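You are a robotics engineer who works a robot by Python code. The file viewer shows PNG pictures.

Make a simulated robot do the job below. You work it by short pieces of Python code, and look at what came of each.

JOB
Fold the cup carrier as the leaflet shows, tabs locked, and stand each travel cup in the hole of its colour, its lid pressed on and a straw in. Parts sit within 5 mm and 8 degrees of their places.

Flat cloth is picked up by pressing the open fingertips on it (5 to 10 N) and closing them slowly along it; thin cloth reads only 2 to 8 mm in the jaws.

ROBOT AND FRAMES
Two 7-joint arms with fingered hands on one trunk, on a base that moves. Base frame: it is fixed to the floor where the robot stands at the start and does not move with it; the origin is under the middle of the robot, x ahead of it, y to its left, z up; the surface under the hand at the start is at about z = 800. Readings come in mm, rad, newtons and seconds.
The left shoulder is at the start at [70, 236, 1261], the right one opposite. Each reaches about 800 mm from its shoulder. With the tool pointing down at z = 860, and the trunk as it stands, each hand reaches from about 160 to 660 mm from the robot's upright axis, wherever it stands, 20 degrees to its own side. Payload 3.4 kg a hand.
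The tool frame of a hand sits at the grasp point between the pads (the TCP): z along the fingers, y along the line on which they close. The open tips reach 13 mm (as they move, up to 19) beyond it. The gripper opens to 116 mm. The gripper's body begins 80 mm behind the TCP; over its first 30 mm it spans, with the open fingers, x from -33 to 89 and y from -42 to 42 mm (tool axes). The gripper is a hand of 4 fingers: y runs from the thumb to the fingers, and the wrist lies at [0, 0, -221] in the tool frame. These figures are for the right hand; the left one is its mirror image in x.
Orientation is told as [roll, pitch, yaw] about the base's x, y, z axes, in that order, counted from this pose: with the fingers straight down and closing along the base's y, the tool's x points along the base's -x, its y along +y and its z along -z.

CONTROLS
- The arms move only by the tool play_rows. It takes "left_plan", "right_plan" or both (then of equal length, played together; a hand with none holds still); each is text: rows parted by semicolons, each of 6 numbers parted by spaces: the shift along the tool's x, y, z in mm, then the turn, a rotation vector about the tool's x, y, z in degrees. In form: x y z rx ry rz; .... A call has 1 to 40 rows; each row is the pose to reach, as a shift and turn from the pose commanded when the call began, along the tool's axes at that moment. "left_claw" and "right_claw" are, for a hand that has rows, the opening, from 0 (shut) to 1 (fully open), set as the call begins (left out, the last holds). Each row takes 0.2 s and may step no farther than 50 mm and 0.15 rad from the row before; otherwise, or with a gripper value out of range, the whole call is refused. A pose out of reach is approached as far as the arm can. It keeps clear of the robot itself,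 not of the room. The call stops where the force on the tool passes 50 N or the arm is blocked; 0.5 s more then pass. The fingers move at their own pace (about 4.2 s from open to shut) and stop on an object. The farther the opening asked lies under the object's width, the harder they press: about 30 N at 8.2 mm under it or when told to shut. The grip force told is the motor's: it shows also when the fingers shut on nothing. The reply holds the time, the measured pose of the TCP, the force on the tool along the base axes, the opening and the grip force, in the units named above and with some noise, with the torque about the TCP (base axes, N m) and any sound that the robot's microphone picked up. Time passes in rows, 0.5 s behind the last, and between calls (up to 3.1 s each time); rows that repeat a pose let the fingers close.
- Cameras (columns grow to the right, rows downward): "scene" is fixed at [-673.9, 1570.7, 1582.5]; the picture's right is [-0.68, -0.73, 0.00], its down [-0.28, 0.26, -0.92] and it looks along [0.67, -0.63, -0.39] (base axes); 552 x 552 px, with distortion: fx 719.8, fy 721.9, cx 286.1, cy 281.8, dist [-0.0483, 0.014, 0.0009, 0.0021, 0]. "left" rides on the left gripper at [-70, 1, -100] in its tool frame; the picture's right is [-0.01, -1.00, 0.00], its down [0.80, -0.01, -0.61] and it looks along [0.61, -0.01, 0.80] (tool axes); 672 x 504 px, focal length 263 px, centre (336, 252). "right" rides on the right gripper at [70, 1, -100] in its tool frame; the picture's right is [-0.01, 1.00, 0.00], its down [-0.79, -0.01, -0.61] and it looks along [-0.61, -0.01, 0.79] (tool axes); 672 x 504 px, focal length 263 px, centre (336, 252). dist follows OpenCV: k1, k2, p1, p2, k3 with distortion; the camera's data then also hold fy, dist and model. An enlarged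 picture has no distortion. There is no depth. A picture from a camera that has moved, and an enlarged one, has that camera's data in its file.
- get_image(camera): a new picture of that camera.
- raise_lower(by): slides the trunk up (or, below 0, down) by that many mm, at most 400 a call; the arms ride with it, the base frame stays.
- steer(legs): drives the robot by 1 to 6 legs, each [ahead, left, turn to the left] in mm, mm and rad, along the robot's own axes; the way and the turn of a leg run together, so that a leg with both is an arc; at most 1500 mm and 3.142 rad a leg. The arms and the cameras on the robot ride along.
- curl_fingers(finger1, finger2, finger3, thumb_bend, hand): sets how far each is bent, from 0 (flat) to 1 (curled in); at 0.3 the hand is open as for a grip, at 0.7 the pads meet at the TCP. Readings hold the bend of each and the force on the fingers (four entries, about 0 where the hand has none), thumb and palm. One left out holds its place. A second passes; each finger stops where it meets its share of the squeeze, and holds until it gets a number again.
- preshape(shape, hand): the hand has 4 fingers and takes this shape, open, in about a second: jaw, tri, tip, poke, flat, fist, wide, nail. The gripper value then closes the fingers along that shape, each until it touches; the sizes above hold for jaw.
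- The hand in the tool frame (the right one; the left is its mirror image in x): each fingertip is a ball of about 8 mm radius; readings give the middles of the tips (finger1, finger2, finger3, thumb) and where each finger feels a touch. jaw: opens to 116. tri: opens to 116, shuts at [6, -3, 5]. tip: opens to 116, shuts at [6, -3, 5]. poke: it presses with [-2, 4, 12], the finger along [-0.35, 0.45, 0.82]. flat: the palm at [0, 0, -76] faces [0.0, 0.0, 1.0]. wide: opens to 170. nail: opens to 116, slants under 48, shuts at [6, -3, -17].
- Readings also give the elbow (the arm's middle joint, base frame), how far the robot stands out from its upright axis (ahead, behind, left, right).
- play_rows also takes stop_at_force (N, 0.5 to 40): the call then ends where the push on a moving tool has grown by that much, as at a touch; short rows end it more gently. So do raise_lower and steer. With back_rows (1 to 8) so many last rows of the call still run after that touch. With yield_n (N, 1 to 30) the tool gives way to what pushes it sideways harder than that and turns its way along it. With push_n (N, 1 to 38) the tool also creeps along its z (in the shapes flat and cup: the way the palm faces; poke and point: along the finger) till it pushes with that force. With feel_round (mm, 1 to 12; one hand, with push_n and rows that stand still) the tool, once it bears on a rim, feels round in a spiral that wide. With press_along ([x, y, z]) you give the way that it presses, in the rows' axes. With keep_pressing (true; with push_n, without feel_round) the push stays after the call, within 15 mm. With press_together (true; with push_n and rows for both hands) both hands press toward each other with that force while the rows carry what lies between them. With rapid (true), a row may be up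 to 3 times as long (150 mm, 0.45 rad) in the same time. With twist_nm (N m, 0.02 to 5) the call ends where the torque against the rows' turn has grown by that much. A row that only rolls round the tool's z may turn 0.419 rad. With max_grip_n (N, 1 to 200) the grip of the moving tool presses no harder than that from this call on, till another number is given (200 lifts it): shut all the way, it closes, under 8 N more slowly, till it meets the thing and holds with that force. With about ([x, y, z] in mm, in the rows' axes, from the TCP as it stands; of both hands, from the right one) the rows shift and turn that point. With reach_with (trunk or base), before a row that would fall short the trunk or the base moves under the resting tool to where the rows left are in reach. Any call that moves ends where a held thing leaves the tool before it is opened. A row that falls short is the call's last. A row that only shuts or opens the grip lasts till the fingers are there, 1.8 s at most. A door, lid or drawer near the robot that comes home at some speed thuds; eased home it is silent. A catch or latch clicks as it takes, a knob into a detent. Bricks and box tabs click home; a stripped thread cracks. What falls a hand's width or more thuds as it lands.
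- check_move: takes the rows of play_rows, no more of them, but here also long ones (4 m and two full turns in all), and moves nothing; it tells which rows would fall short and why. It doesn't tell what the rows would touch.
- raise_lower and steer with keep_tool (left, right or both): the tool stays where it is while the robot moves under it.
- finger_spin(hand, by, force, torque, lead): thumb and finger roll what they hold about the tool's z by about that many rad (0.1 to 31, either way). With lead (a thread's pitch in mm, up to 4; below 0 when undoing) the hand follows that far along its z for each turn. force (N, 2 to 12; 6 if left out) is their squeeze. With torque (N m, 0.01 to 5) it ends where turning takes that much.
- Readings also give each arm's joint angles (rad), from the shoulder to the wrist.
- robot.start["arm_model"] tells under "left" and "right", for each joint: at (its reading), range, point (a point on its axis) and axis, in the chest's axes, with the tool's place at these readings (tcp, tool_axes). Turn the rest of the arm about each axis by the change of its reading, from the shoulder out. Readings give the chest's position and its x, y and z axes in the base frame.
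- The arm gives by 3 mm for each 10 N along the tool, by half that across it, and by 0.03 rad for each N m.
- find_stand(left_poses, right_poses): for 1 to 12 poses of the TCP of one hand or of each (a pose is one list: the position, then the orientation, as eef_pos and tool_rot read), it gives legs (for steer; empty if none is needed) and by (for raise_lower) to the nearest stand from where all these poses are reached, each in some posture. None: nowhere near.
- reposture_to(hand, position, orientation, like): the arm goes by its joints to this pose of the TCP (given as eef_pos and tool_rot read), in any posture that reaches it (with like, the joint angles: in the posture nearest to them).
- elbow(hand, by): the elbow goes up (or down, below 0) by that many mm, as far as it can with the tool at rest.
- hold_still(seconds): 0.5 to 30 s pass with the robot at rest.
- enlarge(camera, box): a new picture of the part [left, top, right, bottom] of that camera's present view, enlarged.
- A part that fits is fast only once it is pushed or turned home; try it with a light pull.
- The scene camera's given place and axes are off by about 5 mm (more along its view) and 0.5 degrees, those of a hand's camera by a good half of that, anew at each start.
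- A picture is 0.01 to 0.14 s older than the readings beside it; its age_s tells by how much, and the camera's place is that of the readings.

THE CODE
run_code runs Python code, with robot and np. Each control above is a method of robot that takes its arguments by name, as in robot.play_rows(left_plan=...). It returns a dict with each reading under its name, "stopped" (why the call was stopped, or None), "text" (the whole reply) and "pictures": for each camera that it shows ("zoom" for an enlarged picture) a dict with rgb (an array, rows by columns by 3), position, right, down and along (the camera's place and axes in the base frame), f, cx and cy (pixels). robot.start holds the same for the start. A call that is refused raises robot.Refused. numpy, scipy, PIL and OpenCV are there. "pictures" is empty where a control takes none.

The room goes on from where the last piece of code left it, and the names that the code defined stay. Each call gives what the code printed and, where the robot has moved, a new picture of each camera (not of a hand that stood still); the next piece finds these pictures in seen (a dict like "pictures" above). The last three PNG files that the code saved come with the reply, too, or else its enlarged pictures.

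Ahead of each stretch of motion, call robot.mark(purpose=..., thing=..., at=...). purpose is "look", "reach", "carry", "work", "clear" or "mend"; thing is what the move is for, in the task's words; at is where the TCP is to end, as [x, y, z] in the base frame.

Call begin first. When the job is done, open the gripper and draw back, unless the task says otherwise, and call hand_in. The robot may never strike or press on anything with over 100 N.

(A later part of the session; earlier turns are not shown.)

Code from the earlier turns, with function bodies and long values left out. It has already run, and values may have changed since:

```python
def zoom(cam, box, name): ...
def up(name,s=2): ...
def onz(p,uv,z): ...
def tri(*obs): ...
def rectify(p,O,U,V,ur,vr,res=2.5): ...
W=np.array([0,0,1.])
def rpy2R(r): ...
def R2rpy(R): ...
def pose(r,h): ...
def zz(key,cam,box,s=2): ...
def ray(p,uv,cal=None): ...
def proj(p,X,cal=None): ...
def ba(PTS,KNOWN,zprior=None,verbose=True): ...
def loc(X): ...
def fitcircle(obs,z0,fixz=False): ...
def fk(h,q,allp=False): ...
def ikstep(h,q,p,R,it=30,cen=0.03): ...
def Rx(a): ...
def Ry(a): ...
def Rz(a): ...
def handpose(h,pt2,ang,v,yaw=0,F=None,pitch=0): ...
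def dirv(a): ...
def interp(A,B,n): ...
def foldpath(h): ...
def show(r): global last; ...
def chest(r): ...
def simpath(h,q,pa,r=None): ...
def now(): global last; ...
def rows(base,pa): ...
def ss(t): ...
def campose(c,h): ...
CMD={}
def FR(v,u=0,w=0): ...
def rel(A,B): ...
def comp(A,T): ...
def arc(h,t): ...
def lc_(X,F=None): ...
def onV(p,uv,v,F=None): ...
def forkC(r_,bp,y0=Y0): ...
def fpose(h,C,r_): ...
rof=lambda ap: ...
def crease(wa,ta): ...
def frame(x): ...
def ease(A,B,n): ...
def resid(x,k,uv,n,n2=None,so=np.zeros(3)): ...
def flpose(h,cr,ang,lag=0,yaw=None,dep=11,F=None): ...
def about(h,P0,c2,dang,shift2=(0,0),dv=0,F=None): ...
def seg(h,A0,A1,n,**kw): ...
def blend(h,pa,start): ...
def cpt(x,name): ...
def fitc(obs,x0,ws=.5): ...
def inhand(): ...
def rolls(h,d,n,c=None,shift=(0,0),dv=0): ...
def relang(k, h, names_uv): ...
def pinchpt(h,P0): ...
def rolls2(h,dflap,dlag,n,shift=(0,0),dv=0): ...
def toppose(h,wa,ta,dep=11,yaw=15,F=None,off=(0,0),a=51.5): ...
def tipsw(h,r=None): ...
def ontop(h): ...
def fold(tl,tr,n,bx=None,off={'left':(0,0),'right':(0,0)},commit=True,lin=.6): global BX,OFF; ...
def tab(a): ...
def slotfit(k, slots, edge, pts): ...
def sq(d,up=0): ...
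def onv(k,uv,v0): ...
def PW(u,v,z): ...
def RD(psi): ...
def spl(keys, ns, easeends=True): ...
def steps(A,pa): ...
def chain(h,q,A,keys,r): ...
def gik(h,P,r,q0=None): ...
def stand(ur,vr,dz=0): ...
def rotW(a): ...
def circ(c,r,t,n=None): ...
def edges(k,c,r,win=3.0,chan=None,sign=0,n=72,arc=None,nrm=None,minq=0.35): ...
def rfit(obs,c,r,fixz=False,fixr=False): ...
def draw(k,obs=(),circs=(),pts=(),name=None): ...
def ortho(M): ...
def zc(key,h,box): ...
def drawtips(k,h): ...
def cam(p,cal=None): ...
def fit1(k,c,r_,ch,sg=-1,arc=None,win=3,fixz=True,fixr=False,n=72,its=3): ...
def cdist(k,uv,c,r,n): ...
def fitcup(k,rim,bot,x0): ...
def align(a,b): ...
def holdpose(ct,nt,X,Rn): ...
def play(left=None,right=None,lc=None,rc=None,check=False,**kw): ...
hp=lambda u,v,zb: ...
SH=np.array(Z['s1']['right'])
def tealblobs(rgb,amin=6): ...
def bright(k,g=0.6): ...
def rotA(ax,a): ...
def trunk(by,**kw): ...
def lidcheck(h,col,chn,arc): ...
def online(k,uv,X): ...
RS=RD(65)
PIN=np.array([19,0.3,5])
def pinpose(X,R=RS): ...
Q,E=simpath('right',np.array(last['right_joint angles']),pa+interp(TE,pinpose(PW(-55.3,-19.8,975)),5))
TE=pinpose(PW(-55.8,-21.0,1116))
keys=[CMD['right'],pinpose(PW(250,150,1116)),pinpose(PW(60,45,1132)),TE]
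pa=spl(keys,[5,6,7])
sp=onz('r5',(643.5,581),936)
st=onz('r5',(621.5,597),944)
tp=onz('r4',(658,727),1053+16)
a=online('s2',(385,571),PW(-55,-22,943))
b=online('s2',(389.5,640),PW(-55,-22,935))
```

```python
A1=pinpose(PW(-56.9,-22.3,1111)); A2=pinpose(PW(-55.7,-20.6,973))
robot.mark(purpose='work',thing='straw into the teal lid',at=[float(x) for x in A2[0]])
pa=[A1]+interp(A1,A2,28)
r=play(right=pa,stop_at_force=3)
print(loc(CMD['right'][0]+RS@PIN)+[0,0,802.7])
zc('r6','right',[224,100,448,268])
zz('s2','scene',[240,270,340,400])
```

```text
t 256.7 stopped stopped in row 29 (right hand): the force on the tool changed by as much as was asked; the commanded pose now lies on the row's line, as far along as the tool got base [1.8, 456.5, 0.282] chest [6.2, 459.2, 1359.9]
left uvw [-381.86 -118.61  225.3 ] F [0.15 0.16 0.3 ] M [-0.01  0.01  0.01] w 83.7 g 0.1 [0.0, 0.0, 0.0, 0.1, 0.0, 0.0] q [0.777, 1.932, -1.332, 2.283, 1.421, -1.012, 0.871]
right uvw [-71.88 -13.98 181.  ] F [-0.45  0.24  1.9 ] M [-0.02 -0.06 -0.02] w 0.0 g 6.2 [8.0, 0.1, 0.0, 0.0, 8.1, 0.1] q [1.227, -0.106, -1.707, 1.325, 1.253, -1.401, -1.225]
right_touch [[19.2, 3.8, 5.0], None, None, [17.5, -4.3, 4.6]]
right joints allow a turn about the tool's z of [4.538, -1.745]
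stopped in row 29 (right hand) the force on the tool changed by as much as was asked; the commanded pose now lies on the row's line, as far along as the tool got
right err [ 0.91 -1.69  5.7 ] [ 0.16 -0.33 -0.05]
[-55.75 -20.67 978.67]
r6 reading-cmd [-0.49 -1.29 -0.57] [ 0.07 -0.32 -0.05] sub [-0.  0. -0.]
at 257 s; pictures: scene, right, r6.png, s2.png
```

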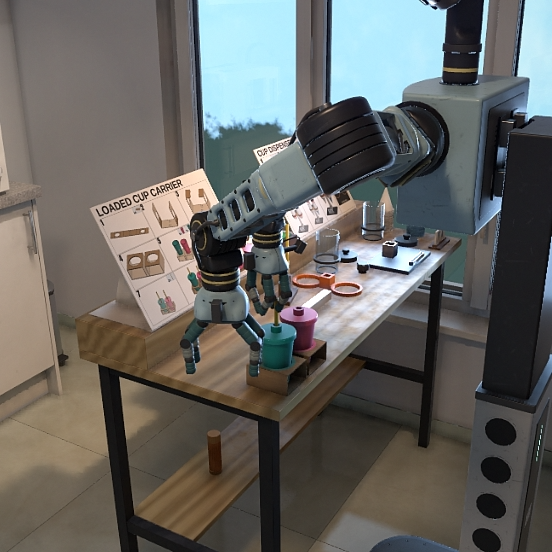

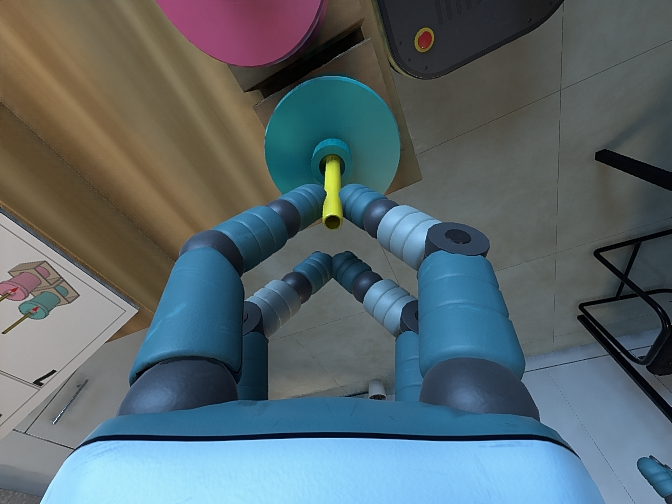

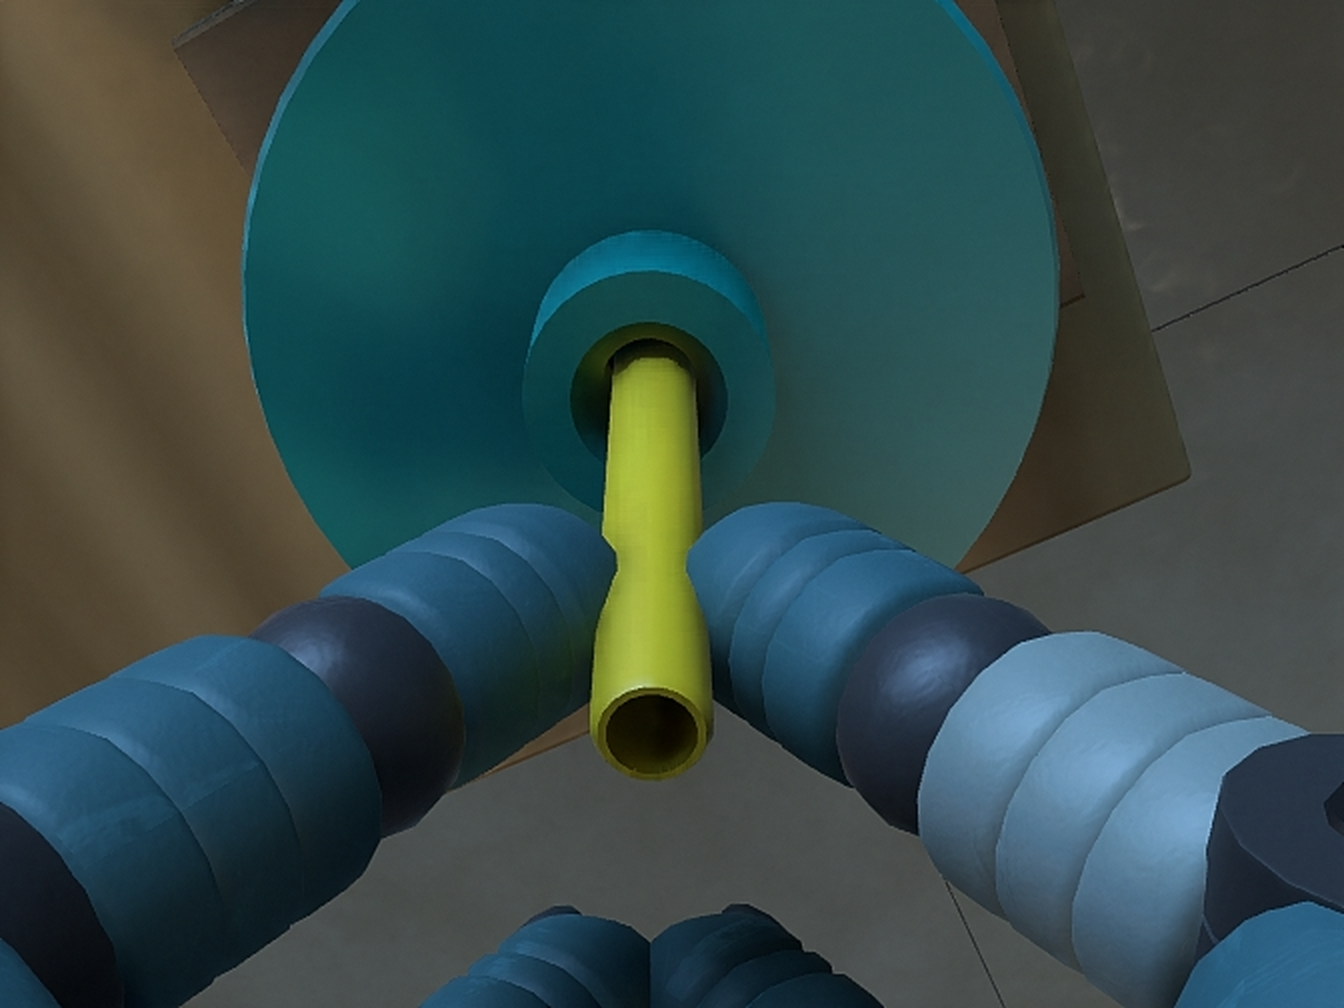

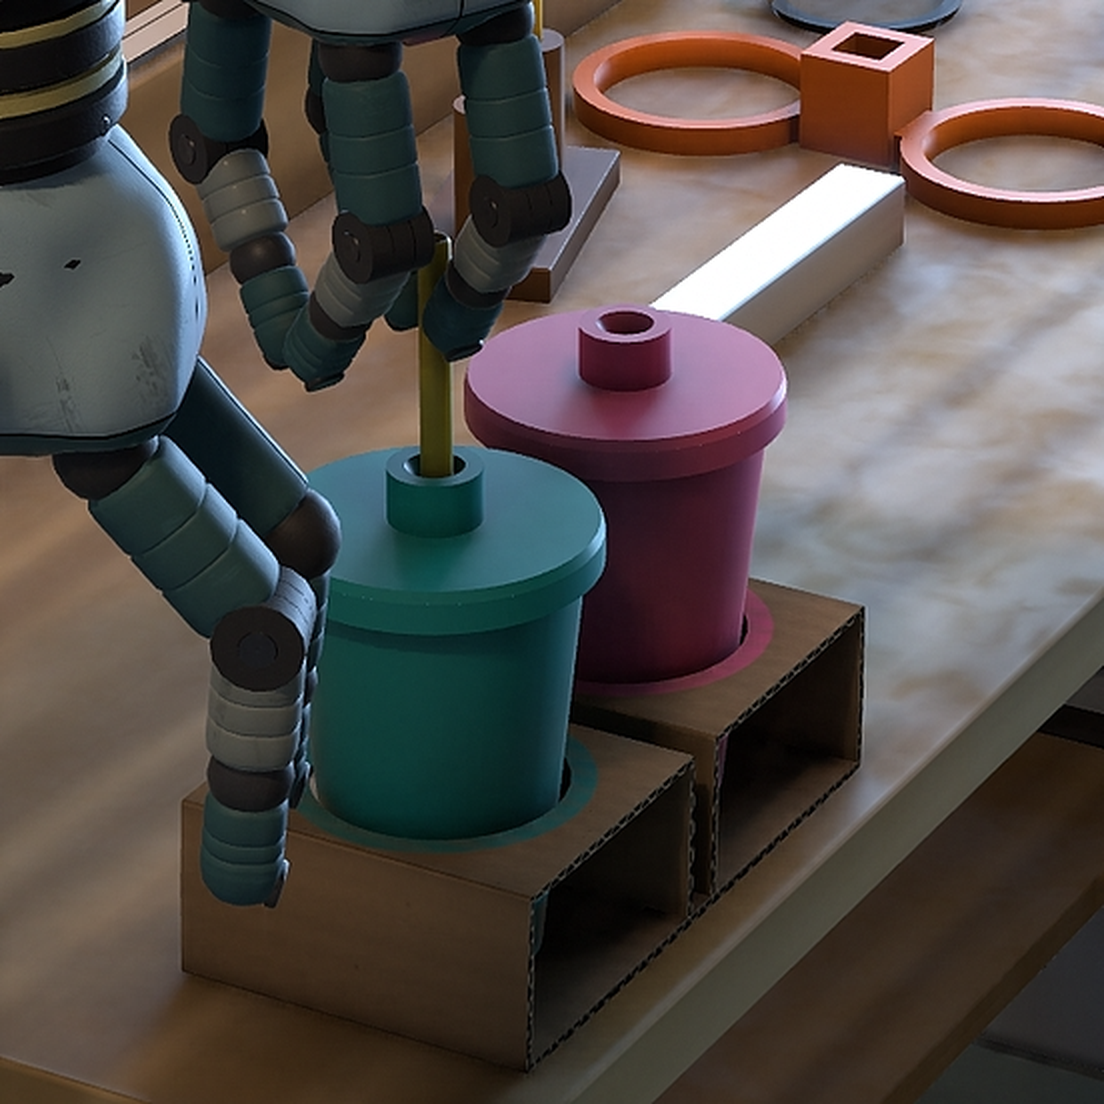

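```python
G2=pinpose(PW(372.2,200.5,983))
keys=[CMD['right'],pinpose(PW(-55,-20.3,1026)),pinpose(PW(160,90,1055)),pinpose(PW(371,200,1030)),pinpose(PW(372.2,200.5,1012)),G2]
pa2=spl(keys,[4,8,8,2,4]); print(steps(CMD['right'],pa2))
for p in pa2: print(loc(p[0]+RS@PIN)+[0,0,802.7])
Q,E=simpath('right',np.array(last['right_joint angles']),pa2); print(Q[::3],Q[-1],E.max(0))
play(right=pa2+[pinpose(PW(372.2,200.5,1053))],check=True);
```

```text
(np.float64(40.074506346316824), np.float64(8.28126038748186e-17))
[-55.7  -20.64 984.96]
[-55.54 -20.57 999.39]
[ -55.31  -20.45 1015.29]
[ -55.   -20.3 1026. ]
[ -48.42  -16.94 1031.76]
[ -31.01   -8.04 1037.17]
[  -5.3     5.11 1042.09]
[  26.21   21.25 1046.4 ]
[  61.01   39.08 1049.97]
[  96.58   57.34 1052.68]
[ 130.42   74.74 1054.4 ]
[ 160.   90. 1055.]
[ 189.34  105.22 1054.49]
[ 222.55  122.52 1053.02]
[ 257.27  140.65 1050.7 ]
[ 291.14  158.36 1047.64]
[ 321.8   174.39 1043.93]
[ 346.91  187.51 1039.69]
[ 364.09  196.46 1035.01]
[ 371.  200. 1030.]
[ 371.85  200.35 1021.75]
[ 372.2  200.5 1012. ]
[ 372.2  200.5 1002.9]
[372.2  200.5  993.44]
[372.2  200.5  986.01]
[372.2 200.5 983. ]
[[ 1.21 -0.11 -1.67  1.31  1.24 -1.43 -1.25]
 [ 1.23 -0.09 -1.57  1.38  1.23 -1.54 -1.23]
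 [ 1.24  0.08 -1.5   1.5   1.24 -1.59 -1.3 ]
 [ 1.25  0.37 -1.43  1.59  1.27 -1.59 -1.51]
 [ 1.24  0.56 -1.36  1.53  1.29 -1.58 -1.77]
 [ 1.22  0.64 -1.29  1.28  1.29 -1.55 -2.11]
 [ 1.22  0.59 -1.21  0.93  1.24 -1.52 -2.41]
 [ 1.17  0.54 -1.14  0.83  1.17 -1.49 -2.48]
 [ 1.12  0.49 -1.08  0.75  1.11 -1.45 -2.52]] [ 1.11  0.48 -1.06  0.74  1.1  -1.45 -2.52] 9.24826274664762e-06
every row is in reach
right fingertips at the last pose, as now bent (base frame): [[654.0, 309.0, 1054.0], [664.0, 346.0, 1055.0], [676.0, 345.0, 1055.0], [673.0, 306.0, 1054.0]]
at 257 s; pictures: scene
```

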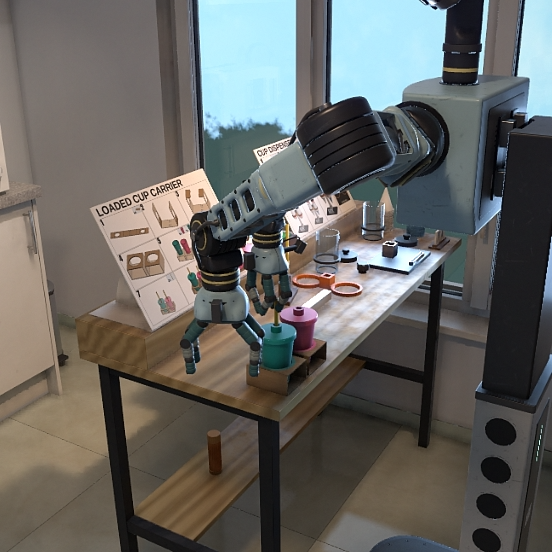

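```python
UP=pinpose(PW(-55.5,-20.5,1026))
robot.mark(purpose='clear',thing='straw',at=[float(x) for x in UP[0]])
c0=CMD['right']
r=play(right=[c0]*4+ease(c0,UP,5),rc=20)
robot.mark(purpose='reach',thing='straw',at=[float(x) for x in G2[0]])
keys=[CMD['right'],pinpose(PW(160,90,1052)),pinpose(PW(369,199,1032)),pinpose(PW(372.2,200.5,1014)),G2]
pa2=spl(keys,[8,8,3,4]); print(steps(CMD['right'],pa2))
if r['stopped'] is None: r=play(right=pa2)
zc('r2','right',[224,100,448,268])
draw('r2',pts=[PW(372.2,200.5,1000),PW(372.2,200.5,983),PW(372.2,200.5,855)])
zz('s1','scene',[225,200,355,390])
print(r['right_fingertips'])
```

```text
t 259.6 stopped None base [1.8, 456.5, 0.282] chest [6.0, 459.0, 1360.0]
left uvw [-381.73 -118.86  225.5 ] F [ 0.19 -1.1  -0.6 ] M [-0.03 -0.    0.  ] w 83.7 g 0.2 [0.0, 0.0, 0.0, 0.0, 0.0, 0.1] q [0.777, 1.932, -1.333, 2.283, 1.421, -1.012, 0.871]
right uvw [-72.94 -15.44 229.2 ] F [ 0.7  -1.15 -0.2 ] M [-0.02  0.01  0.  ] w 22.3 g 0.1 [0.0, 0.0, 0.0, 0.0, 0.0, 0.0] q [1.295, -0.084, -1.634, 1.41, 1.3, -1.492, -1.194]
right joints allow a turn about the tool's z of [4.538, -1.745]
right err [-0.35 -3.24  0.9 ] [ 0.21 -0.23 -0.05]
(np.float64(40.40137963597175), np.float64(5.5208402583212394e-17))
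t 265.1 stopped None base [1.8, 456.5, 0.282] chest [7.4, 457.3, 1360.6]
left uvw [-381.31 -118.88  225.6 ] F [-0.82  0.04 -0.4 ] M [ 0.03  0.01 -0.02] w 83.7 g 0.1 [0.0, 0.0, 0.0, 0.0, 0.0, 0.1] q [0.778, 1.936, -1.333, 2.281, 1.424, -1.009, 0.866]
right uvw [356.65 206.82 186.9 ] F [ 0.23 -0.28  0.6 ] M [-0.03  0.01 -0.02] w 22.6 g 0.1 [0.0, 0.0, 0.0, 0.0, 0.1, 0.0] q [1.29, 0.565, -1.559, 0.813, 1.487, -1.304, -2.449]
right joints allow a turn about the tool's z of [5.411, -0.524]
right err [ 1.54 -1.98  1.6 ] [ 0.21 -0.23 -0.05]
r2 reading-cmd [ 0.69 -2.77 -0.8 ] [ 0.08 -0.27 -0.11] sub [-0.  0. -0.]
[[19.3, 19.1, 4.0], [-18.8, 18.8, 4.6], [-19.1, -18.1, 3.7], [19.9, -18.6, 4.3]]
at 265 s; pictures: scene, right, r2.png, s1.png
```

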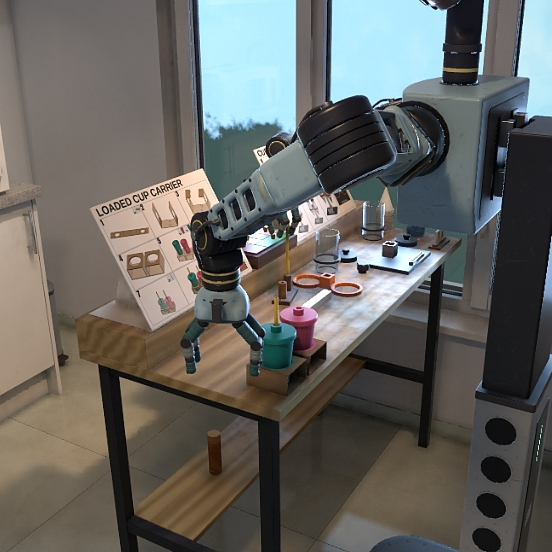

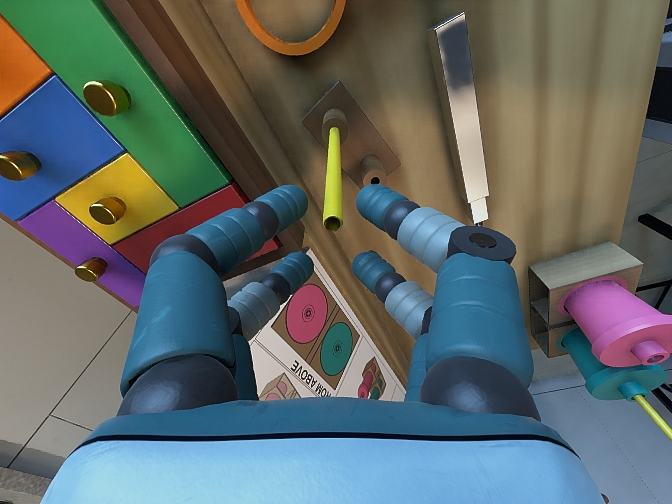

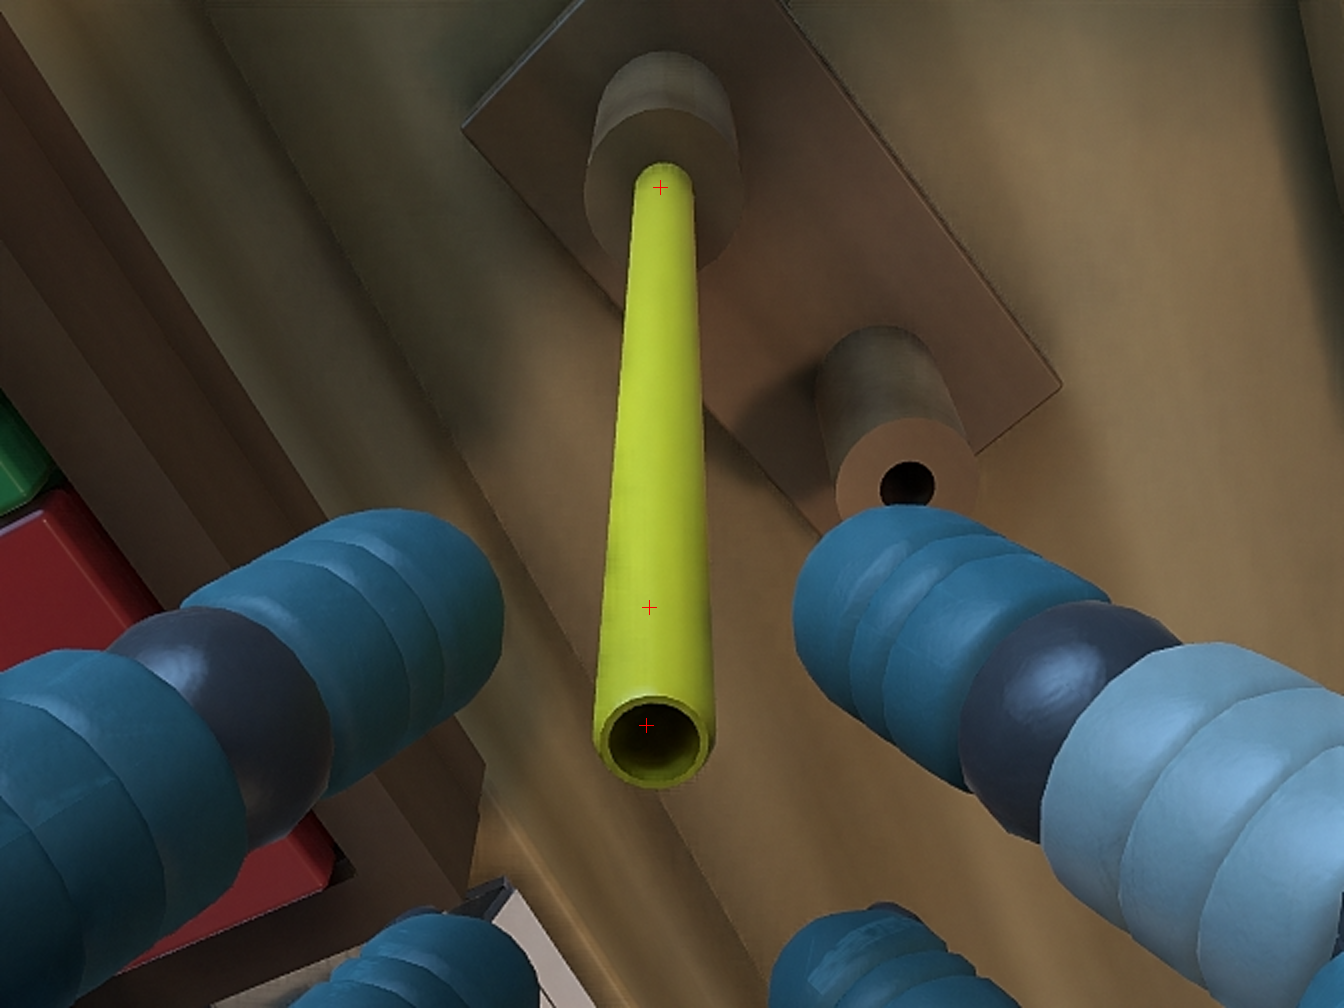

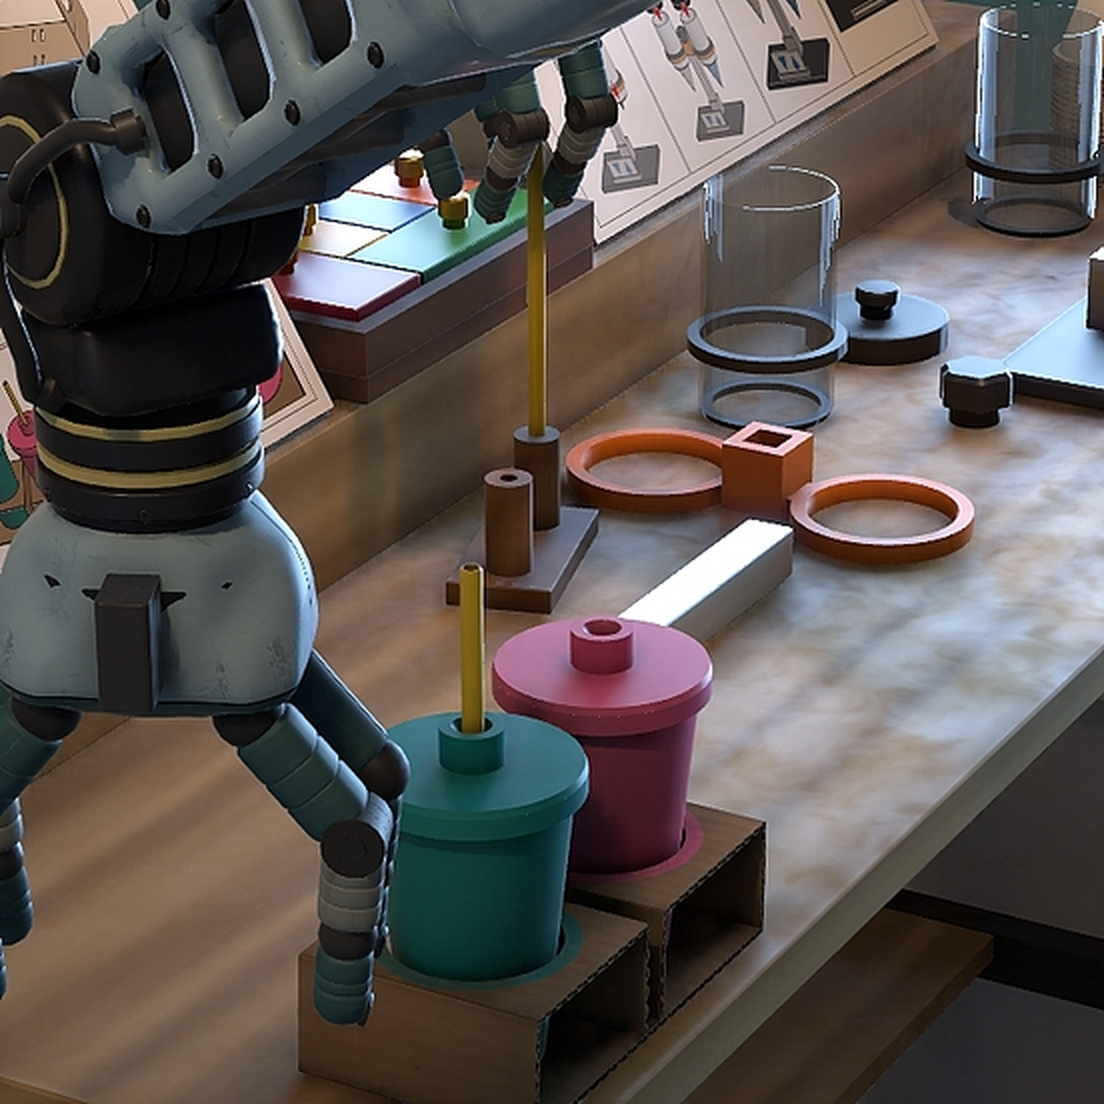

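```python
G2b=(G2[0]-1.0*RS[:,0]+0.2*RS[:,1],RS)
r=play(right=[G2b]*3,rc=0,max_grip_n=6)
print(r['right_fingertips'])
zc('r3','right',[224,100,448,268])
ff=r['right_finger forces']
if ff[0]>4 and ff[4]>4:
    PK=pinpose(PW(39.6,-21.3,1116))
    robot.mark(purpose='carry',thing='straw',at=[float(x) for x in PK[0]])
    r=play(right=interp(G2b,(G2b[0]+55*W,RS),11),stop_at_force=4)
    zc('r4','right',[224,100,448,268])
zz('s1','scene',[235,200,345,320])
```

```text
t 266.4 stopped None base [1.8, 456.5, 0.282] chest [7.2, 457.4, 1360.6]
left uvw [-381.44 -118.95  225.6 ] F [-0.38  0.11  0.4 ] M [0.   0.01 0.02] w 83.7 g 0.1 [0.0, 0.1, 0.0, 0.0, 0.1, 0.1] q [0.777, 1.936, -1.333, 2.281, 1.424, -1.009, 0.866]
right uvw [354.39 206.24 186.  ] F [ 0.17 -0.47 -0.3 ] M [0.   0.01 0.01] w 4.4 g 3.7 [0.2, 0.0, 0.0, 0.0, 0.1, 0.0] q [1.29, 0.562, -1.559, 0.813, 1.487, -1.306, -2.445]
left_mean force [-0.02, 0.17, 0.4]
right_mean force [0.16, 0.09, 0.05]
right joints allow a turn about the tool's z of [5.411, -0.524]
right err [ 0.28 -2.81  0.7 ] [ 0.16 -0.33 -0.05]
[[19.1, 11.5, 4.6], [-19.0, 6.1, 5.6], [-18.6, -8.0, 5.3], [19.3, -11.7, 3.5]]
r3 reading-cmd [ 0.53 -2.67 -0.9 ] [ 0.03 -0.28 -0.06] sub [0. 0. 0.]
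at 266 s; pictures: scene, right, r3.png, s1.png
```

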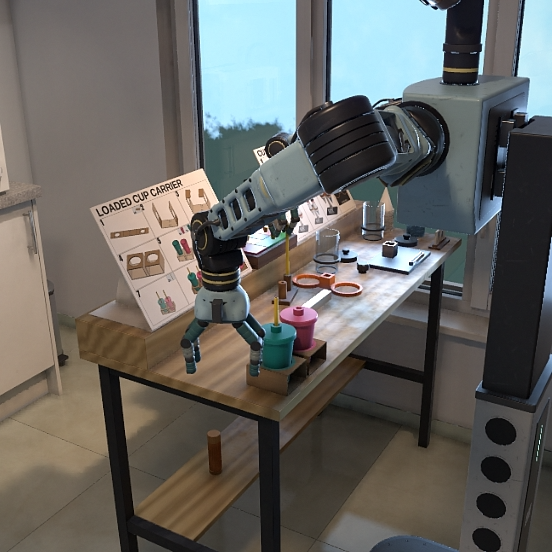

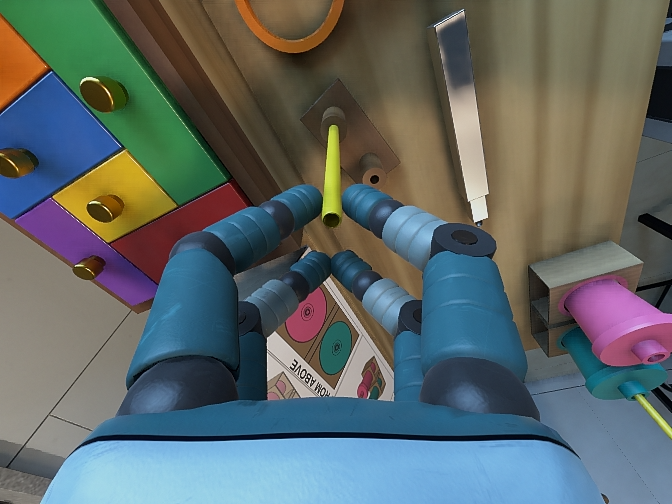

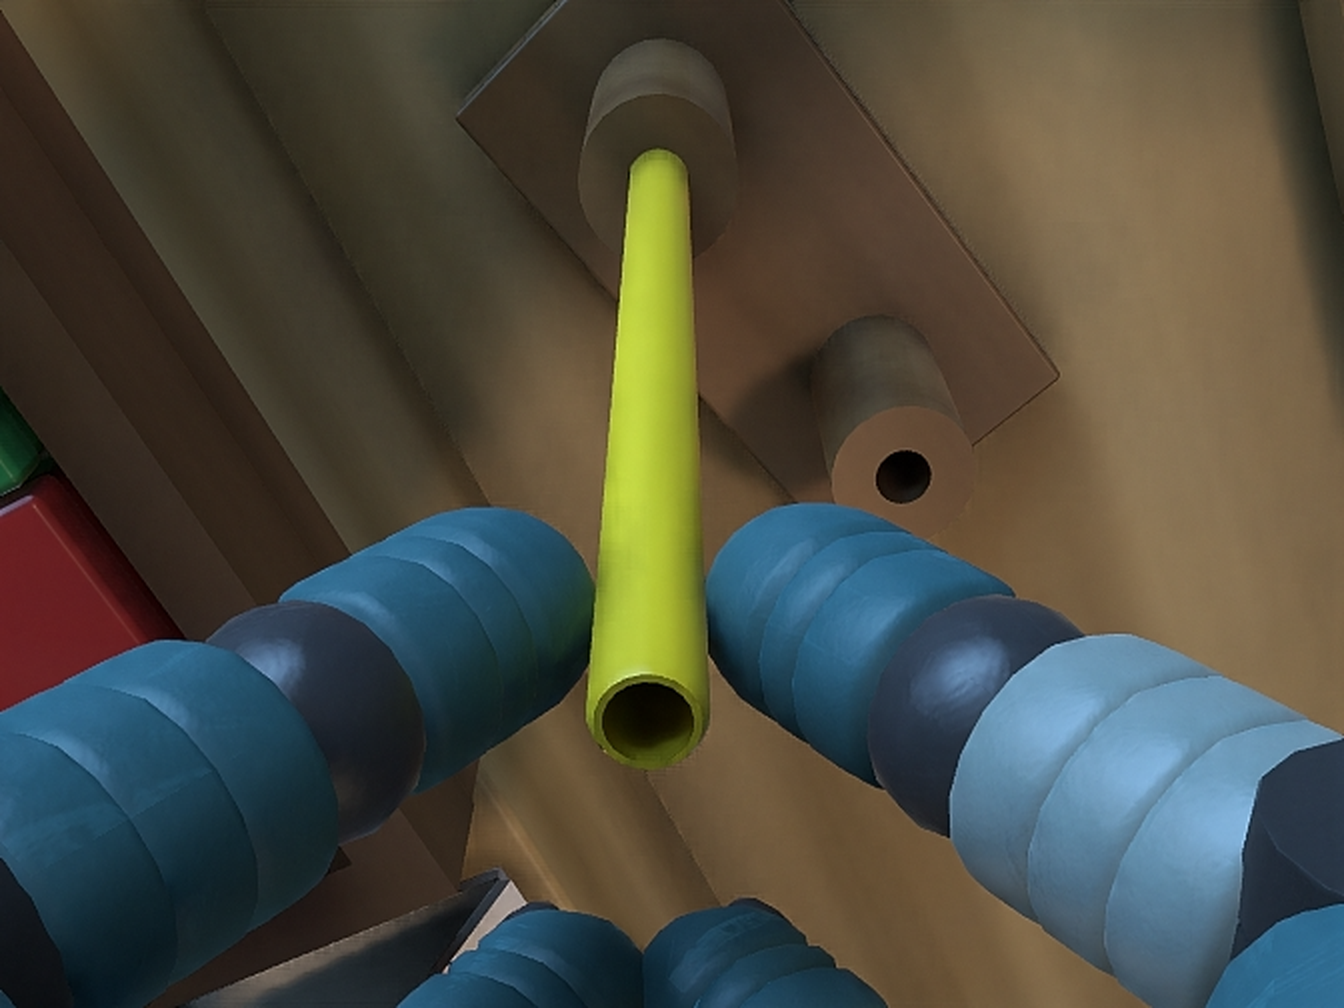

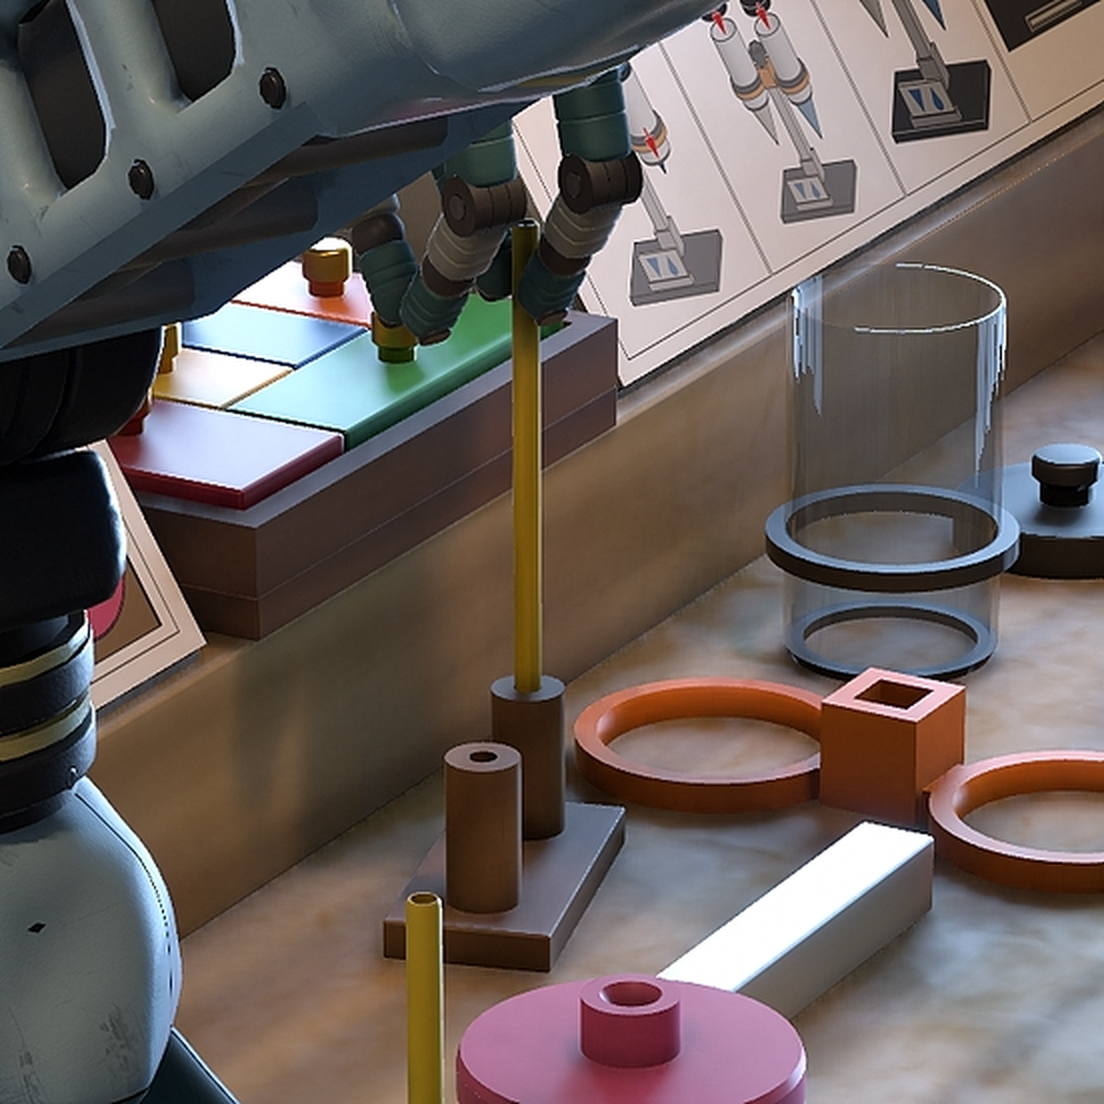

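```python
r=play(right=[G2b])
print(r['right_fingertips'])
ff=r['right_finger forces']
if ff[0]>4 and ff[4]>4:
    PK=pinpose(PW(39.6,-21.3,1116))
    robot.mark(purpose='carry',thing='straw',at=[float(x) for x in PK[0]])
    r=play(right=interp(G2b,(G2b[0]+55*W,RS),11),stop_at_force=4)
zc('r4','right',[224,100,448,268])
zz('s1','scene',[235,200,345,320])
```

```text
t 267.1 stopped None base [1.8, 456.5, 0.282] chest [7.4, 457.3, 1360.6]
left uvw [-381.41 -118.85  225.6 ] F [-0.45  0.24 -0.1 ] M [ 0.03 -0.01  0.  ] w 83.7 g 0.0 [0.0, 0.1, 0.0, 0.0, 0.0, 0.0] q [0.778, 1.936, -1.333, 2.281, 1.424, -1.009, 0.866]
right uvw [354.64 206.37 185.7 ] F [ 0.01  0.73 -0.1 ] M [ 0.02 -0.01 -0.02] w 3.2 g 5.1 [4.9, 0.1, 0.0, 0.0, 4.8, 0.0] q [1.29, 0.562, -1.559, 0.813, 1.487, -1.304, -2.447]
left_mean force [-0.14, -0.23, -0.27]
right_mean force [-0.4, 0.07, 0.11]
right_touch [[19.2, 3.8, 3.3], None, None, [20.4, -3.8, 3.9]]
right joints allow a turn about the tool's z of [5.411, -0.524]
right err [ 0.52 -2.67  0.4 ] [ 0.21 -0.23 -0.05]
[[19.3, 10.1, 4.1], [-19.4, 5.0, 5.4], [-18.8, -7.1, 4.6], [18.8, -9.8, 4.8]]
t 269.9 stopped None base [1.8, 456.5, 0.282] chest [7.3, 457.1, 1360.6]
left uvw [-380.47 -119.55  226.4 ] F [ 0.16 -0.15 -0.7 ] M [0.   0.01 0.  ] w 83.7 g 0.1 [0.0, 0.0, 0.0, 0.0, 0.0, 0.0] q [0.778, 1.936, -1.333, 2.281, 1.424, -1.009, 0.866]
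right uvw [353.86 206.19 242.4 ] F [0.49 0.59 0.2 ] M [0.01 0.01 0.  ] w 2.6 g 6.6 [5.1, 0.0, 0.1, 0.0, 5.1, 0.0] q [1.372, 0.637, -1.525, 0.951, 1.478, -1.417, -2.389]
right_touch [[18.1, 3.9, 3.9], None, None, [20.2, -3.5, 3.4]]
right joints allow a turn about the tool's z of [5.411, -0.524]
right err [-0.26 -2.85  2.1 ] [ 0.21 -0.23 -0.05]
r4 reading-cmd [-0.96 -3.48 -0.4 ] [ 0.04 -0.3  -0.02] sub [0. 0. 0.]
at 270 s; pictures: scene, right, r4.png, s1.png
```

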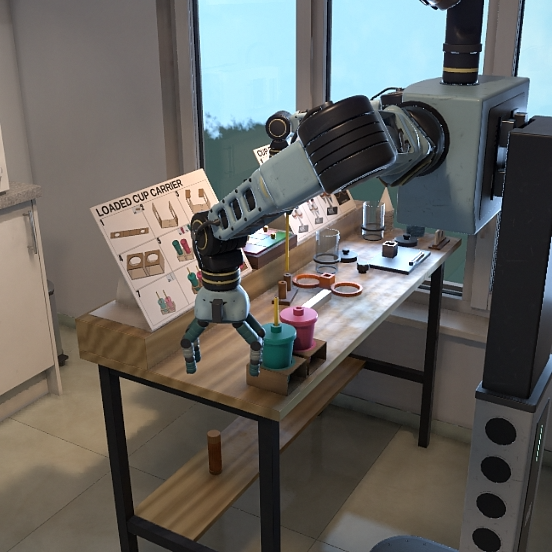

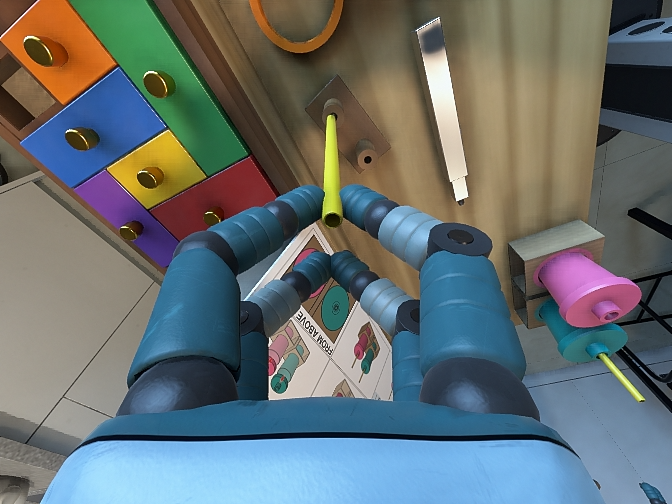

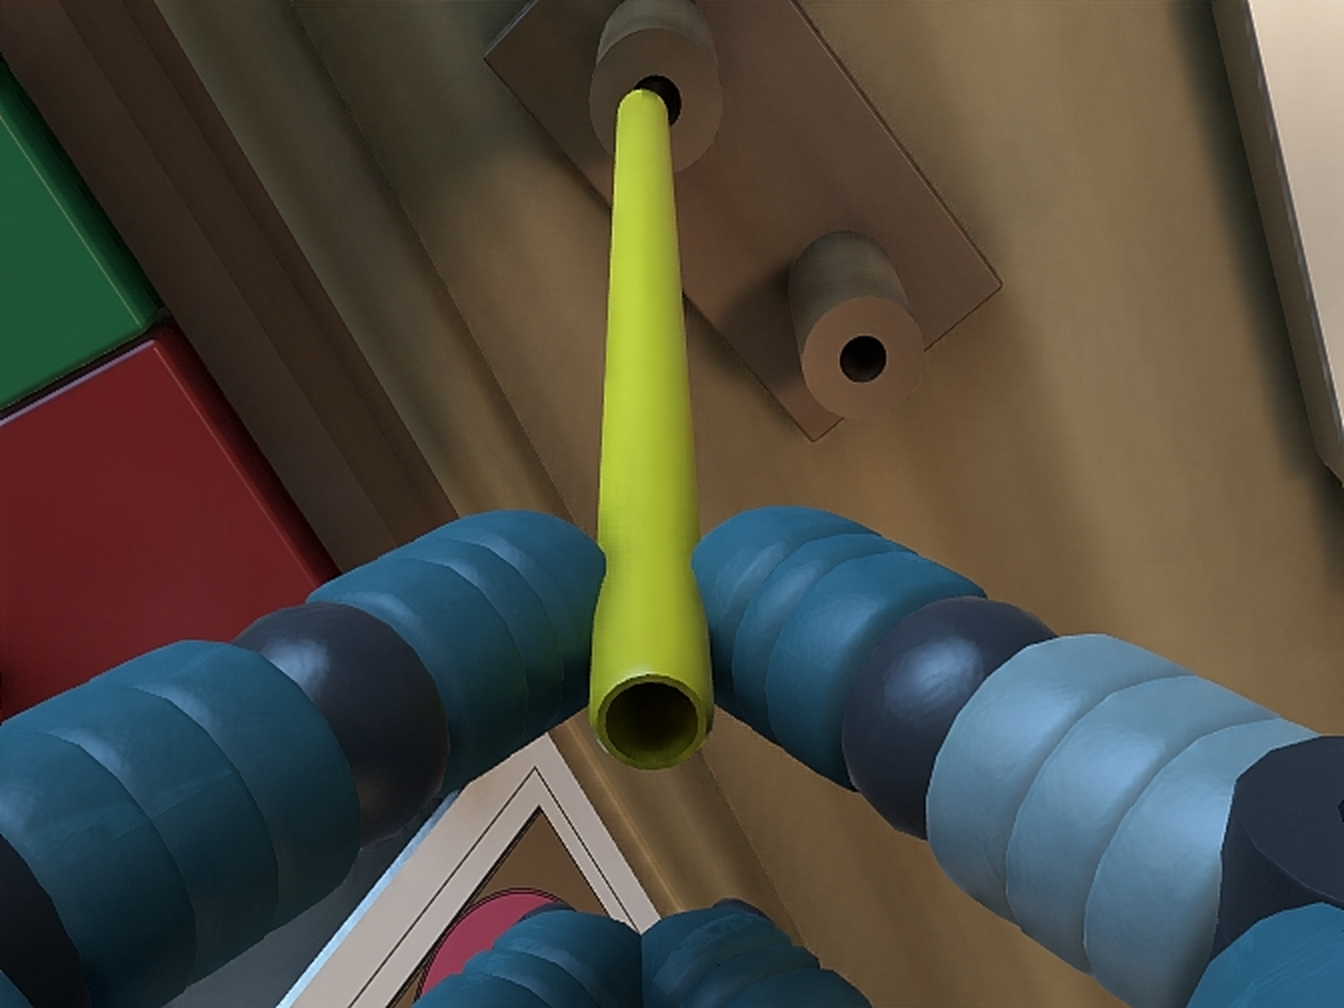

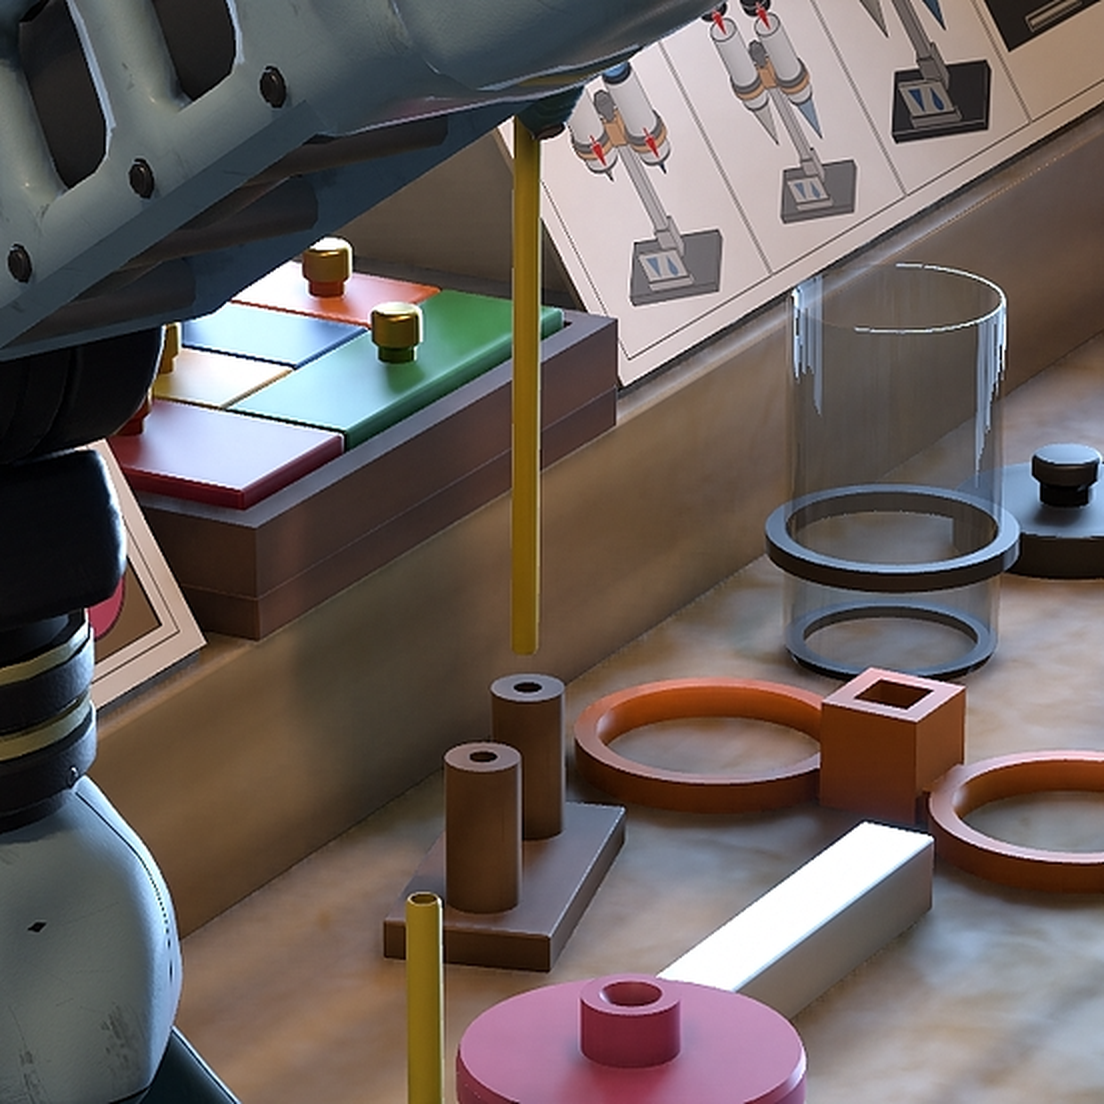

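```python
PK=pinpose(PW(38.6,-23.3,1116))
keys=[CMD['right'],pinpose(PW(315,165,1105)),pinpose(PW(130,40,1134)),PK]
pa=spl(keys,[5,6,7]); print(steps(CMD['right'],pa))
r=play(right=pa)
zc('r5','right',[280,70,392,154])
zz('s2','scene',[265,280,325,340])
```

```text
(np.float64(44.97343897460826), np.float64(2.760420129160619e-17))
t 273.9 stopped None base [1.8, 456.5, 0.282] chest [6.0, 459.3, 1357.0]
left uvw [-382.41 -119.08  225.8 ] F [-1.26  0.69 -0.7 ] M [-0.04  0.    0.  ] w 83.7 g 0.0 [0.0, 0.1, 0.0, 0.0, 0.0, 0.1] q [0.782, 1.941, -1.326, 2.286, 1.431, -1.018, 0.864]
right uvw [ 20.35 -18.83 319.2 ] F [-0.14 -0.48 -0.8 ] M [ 0.01 -0.01  0.01] w 2.6 g 5.9 [5.2, 0.0, 0.1, 0.1, 5.0, 0.1] q [1.489, 0.269, -1.538, 1.833, 1.494, -1.606, -1.147]
right_touch [[19.0, 3.9, 4.0], None, None, [19.8, -4.1, 3.2]]
right joints allow a turn about the tool's z of [4.189, -1.745]
right err [-1.15 -3.83  0.9 ] [ 0.16 -0.33 -0.05]
r5 reading-cmd [-1.04 -3.13 -1.1 ] [ 0.21 -0.32 -0.05] sub [ 0. -0. -0.]
at 274 s; pictures: scene, right, r5.png, s2.png
```

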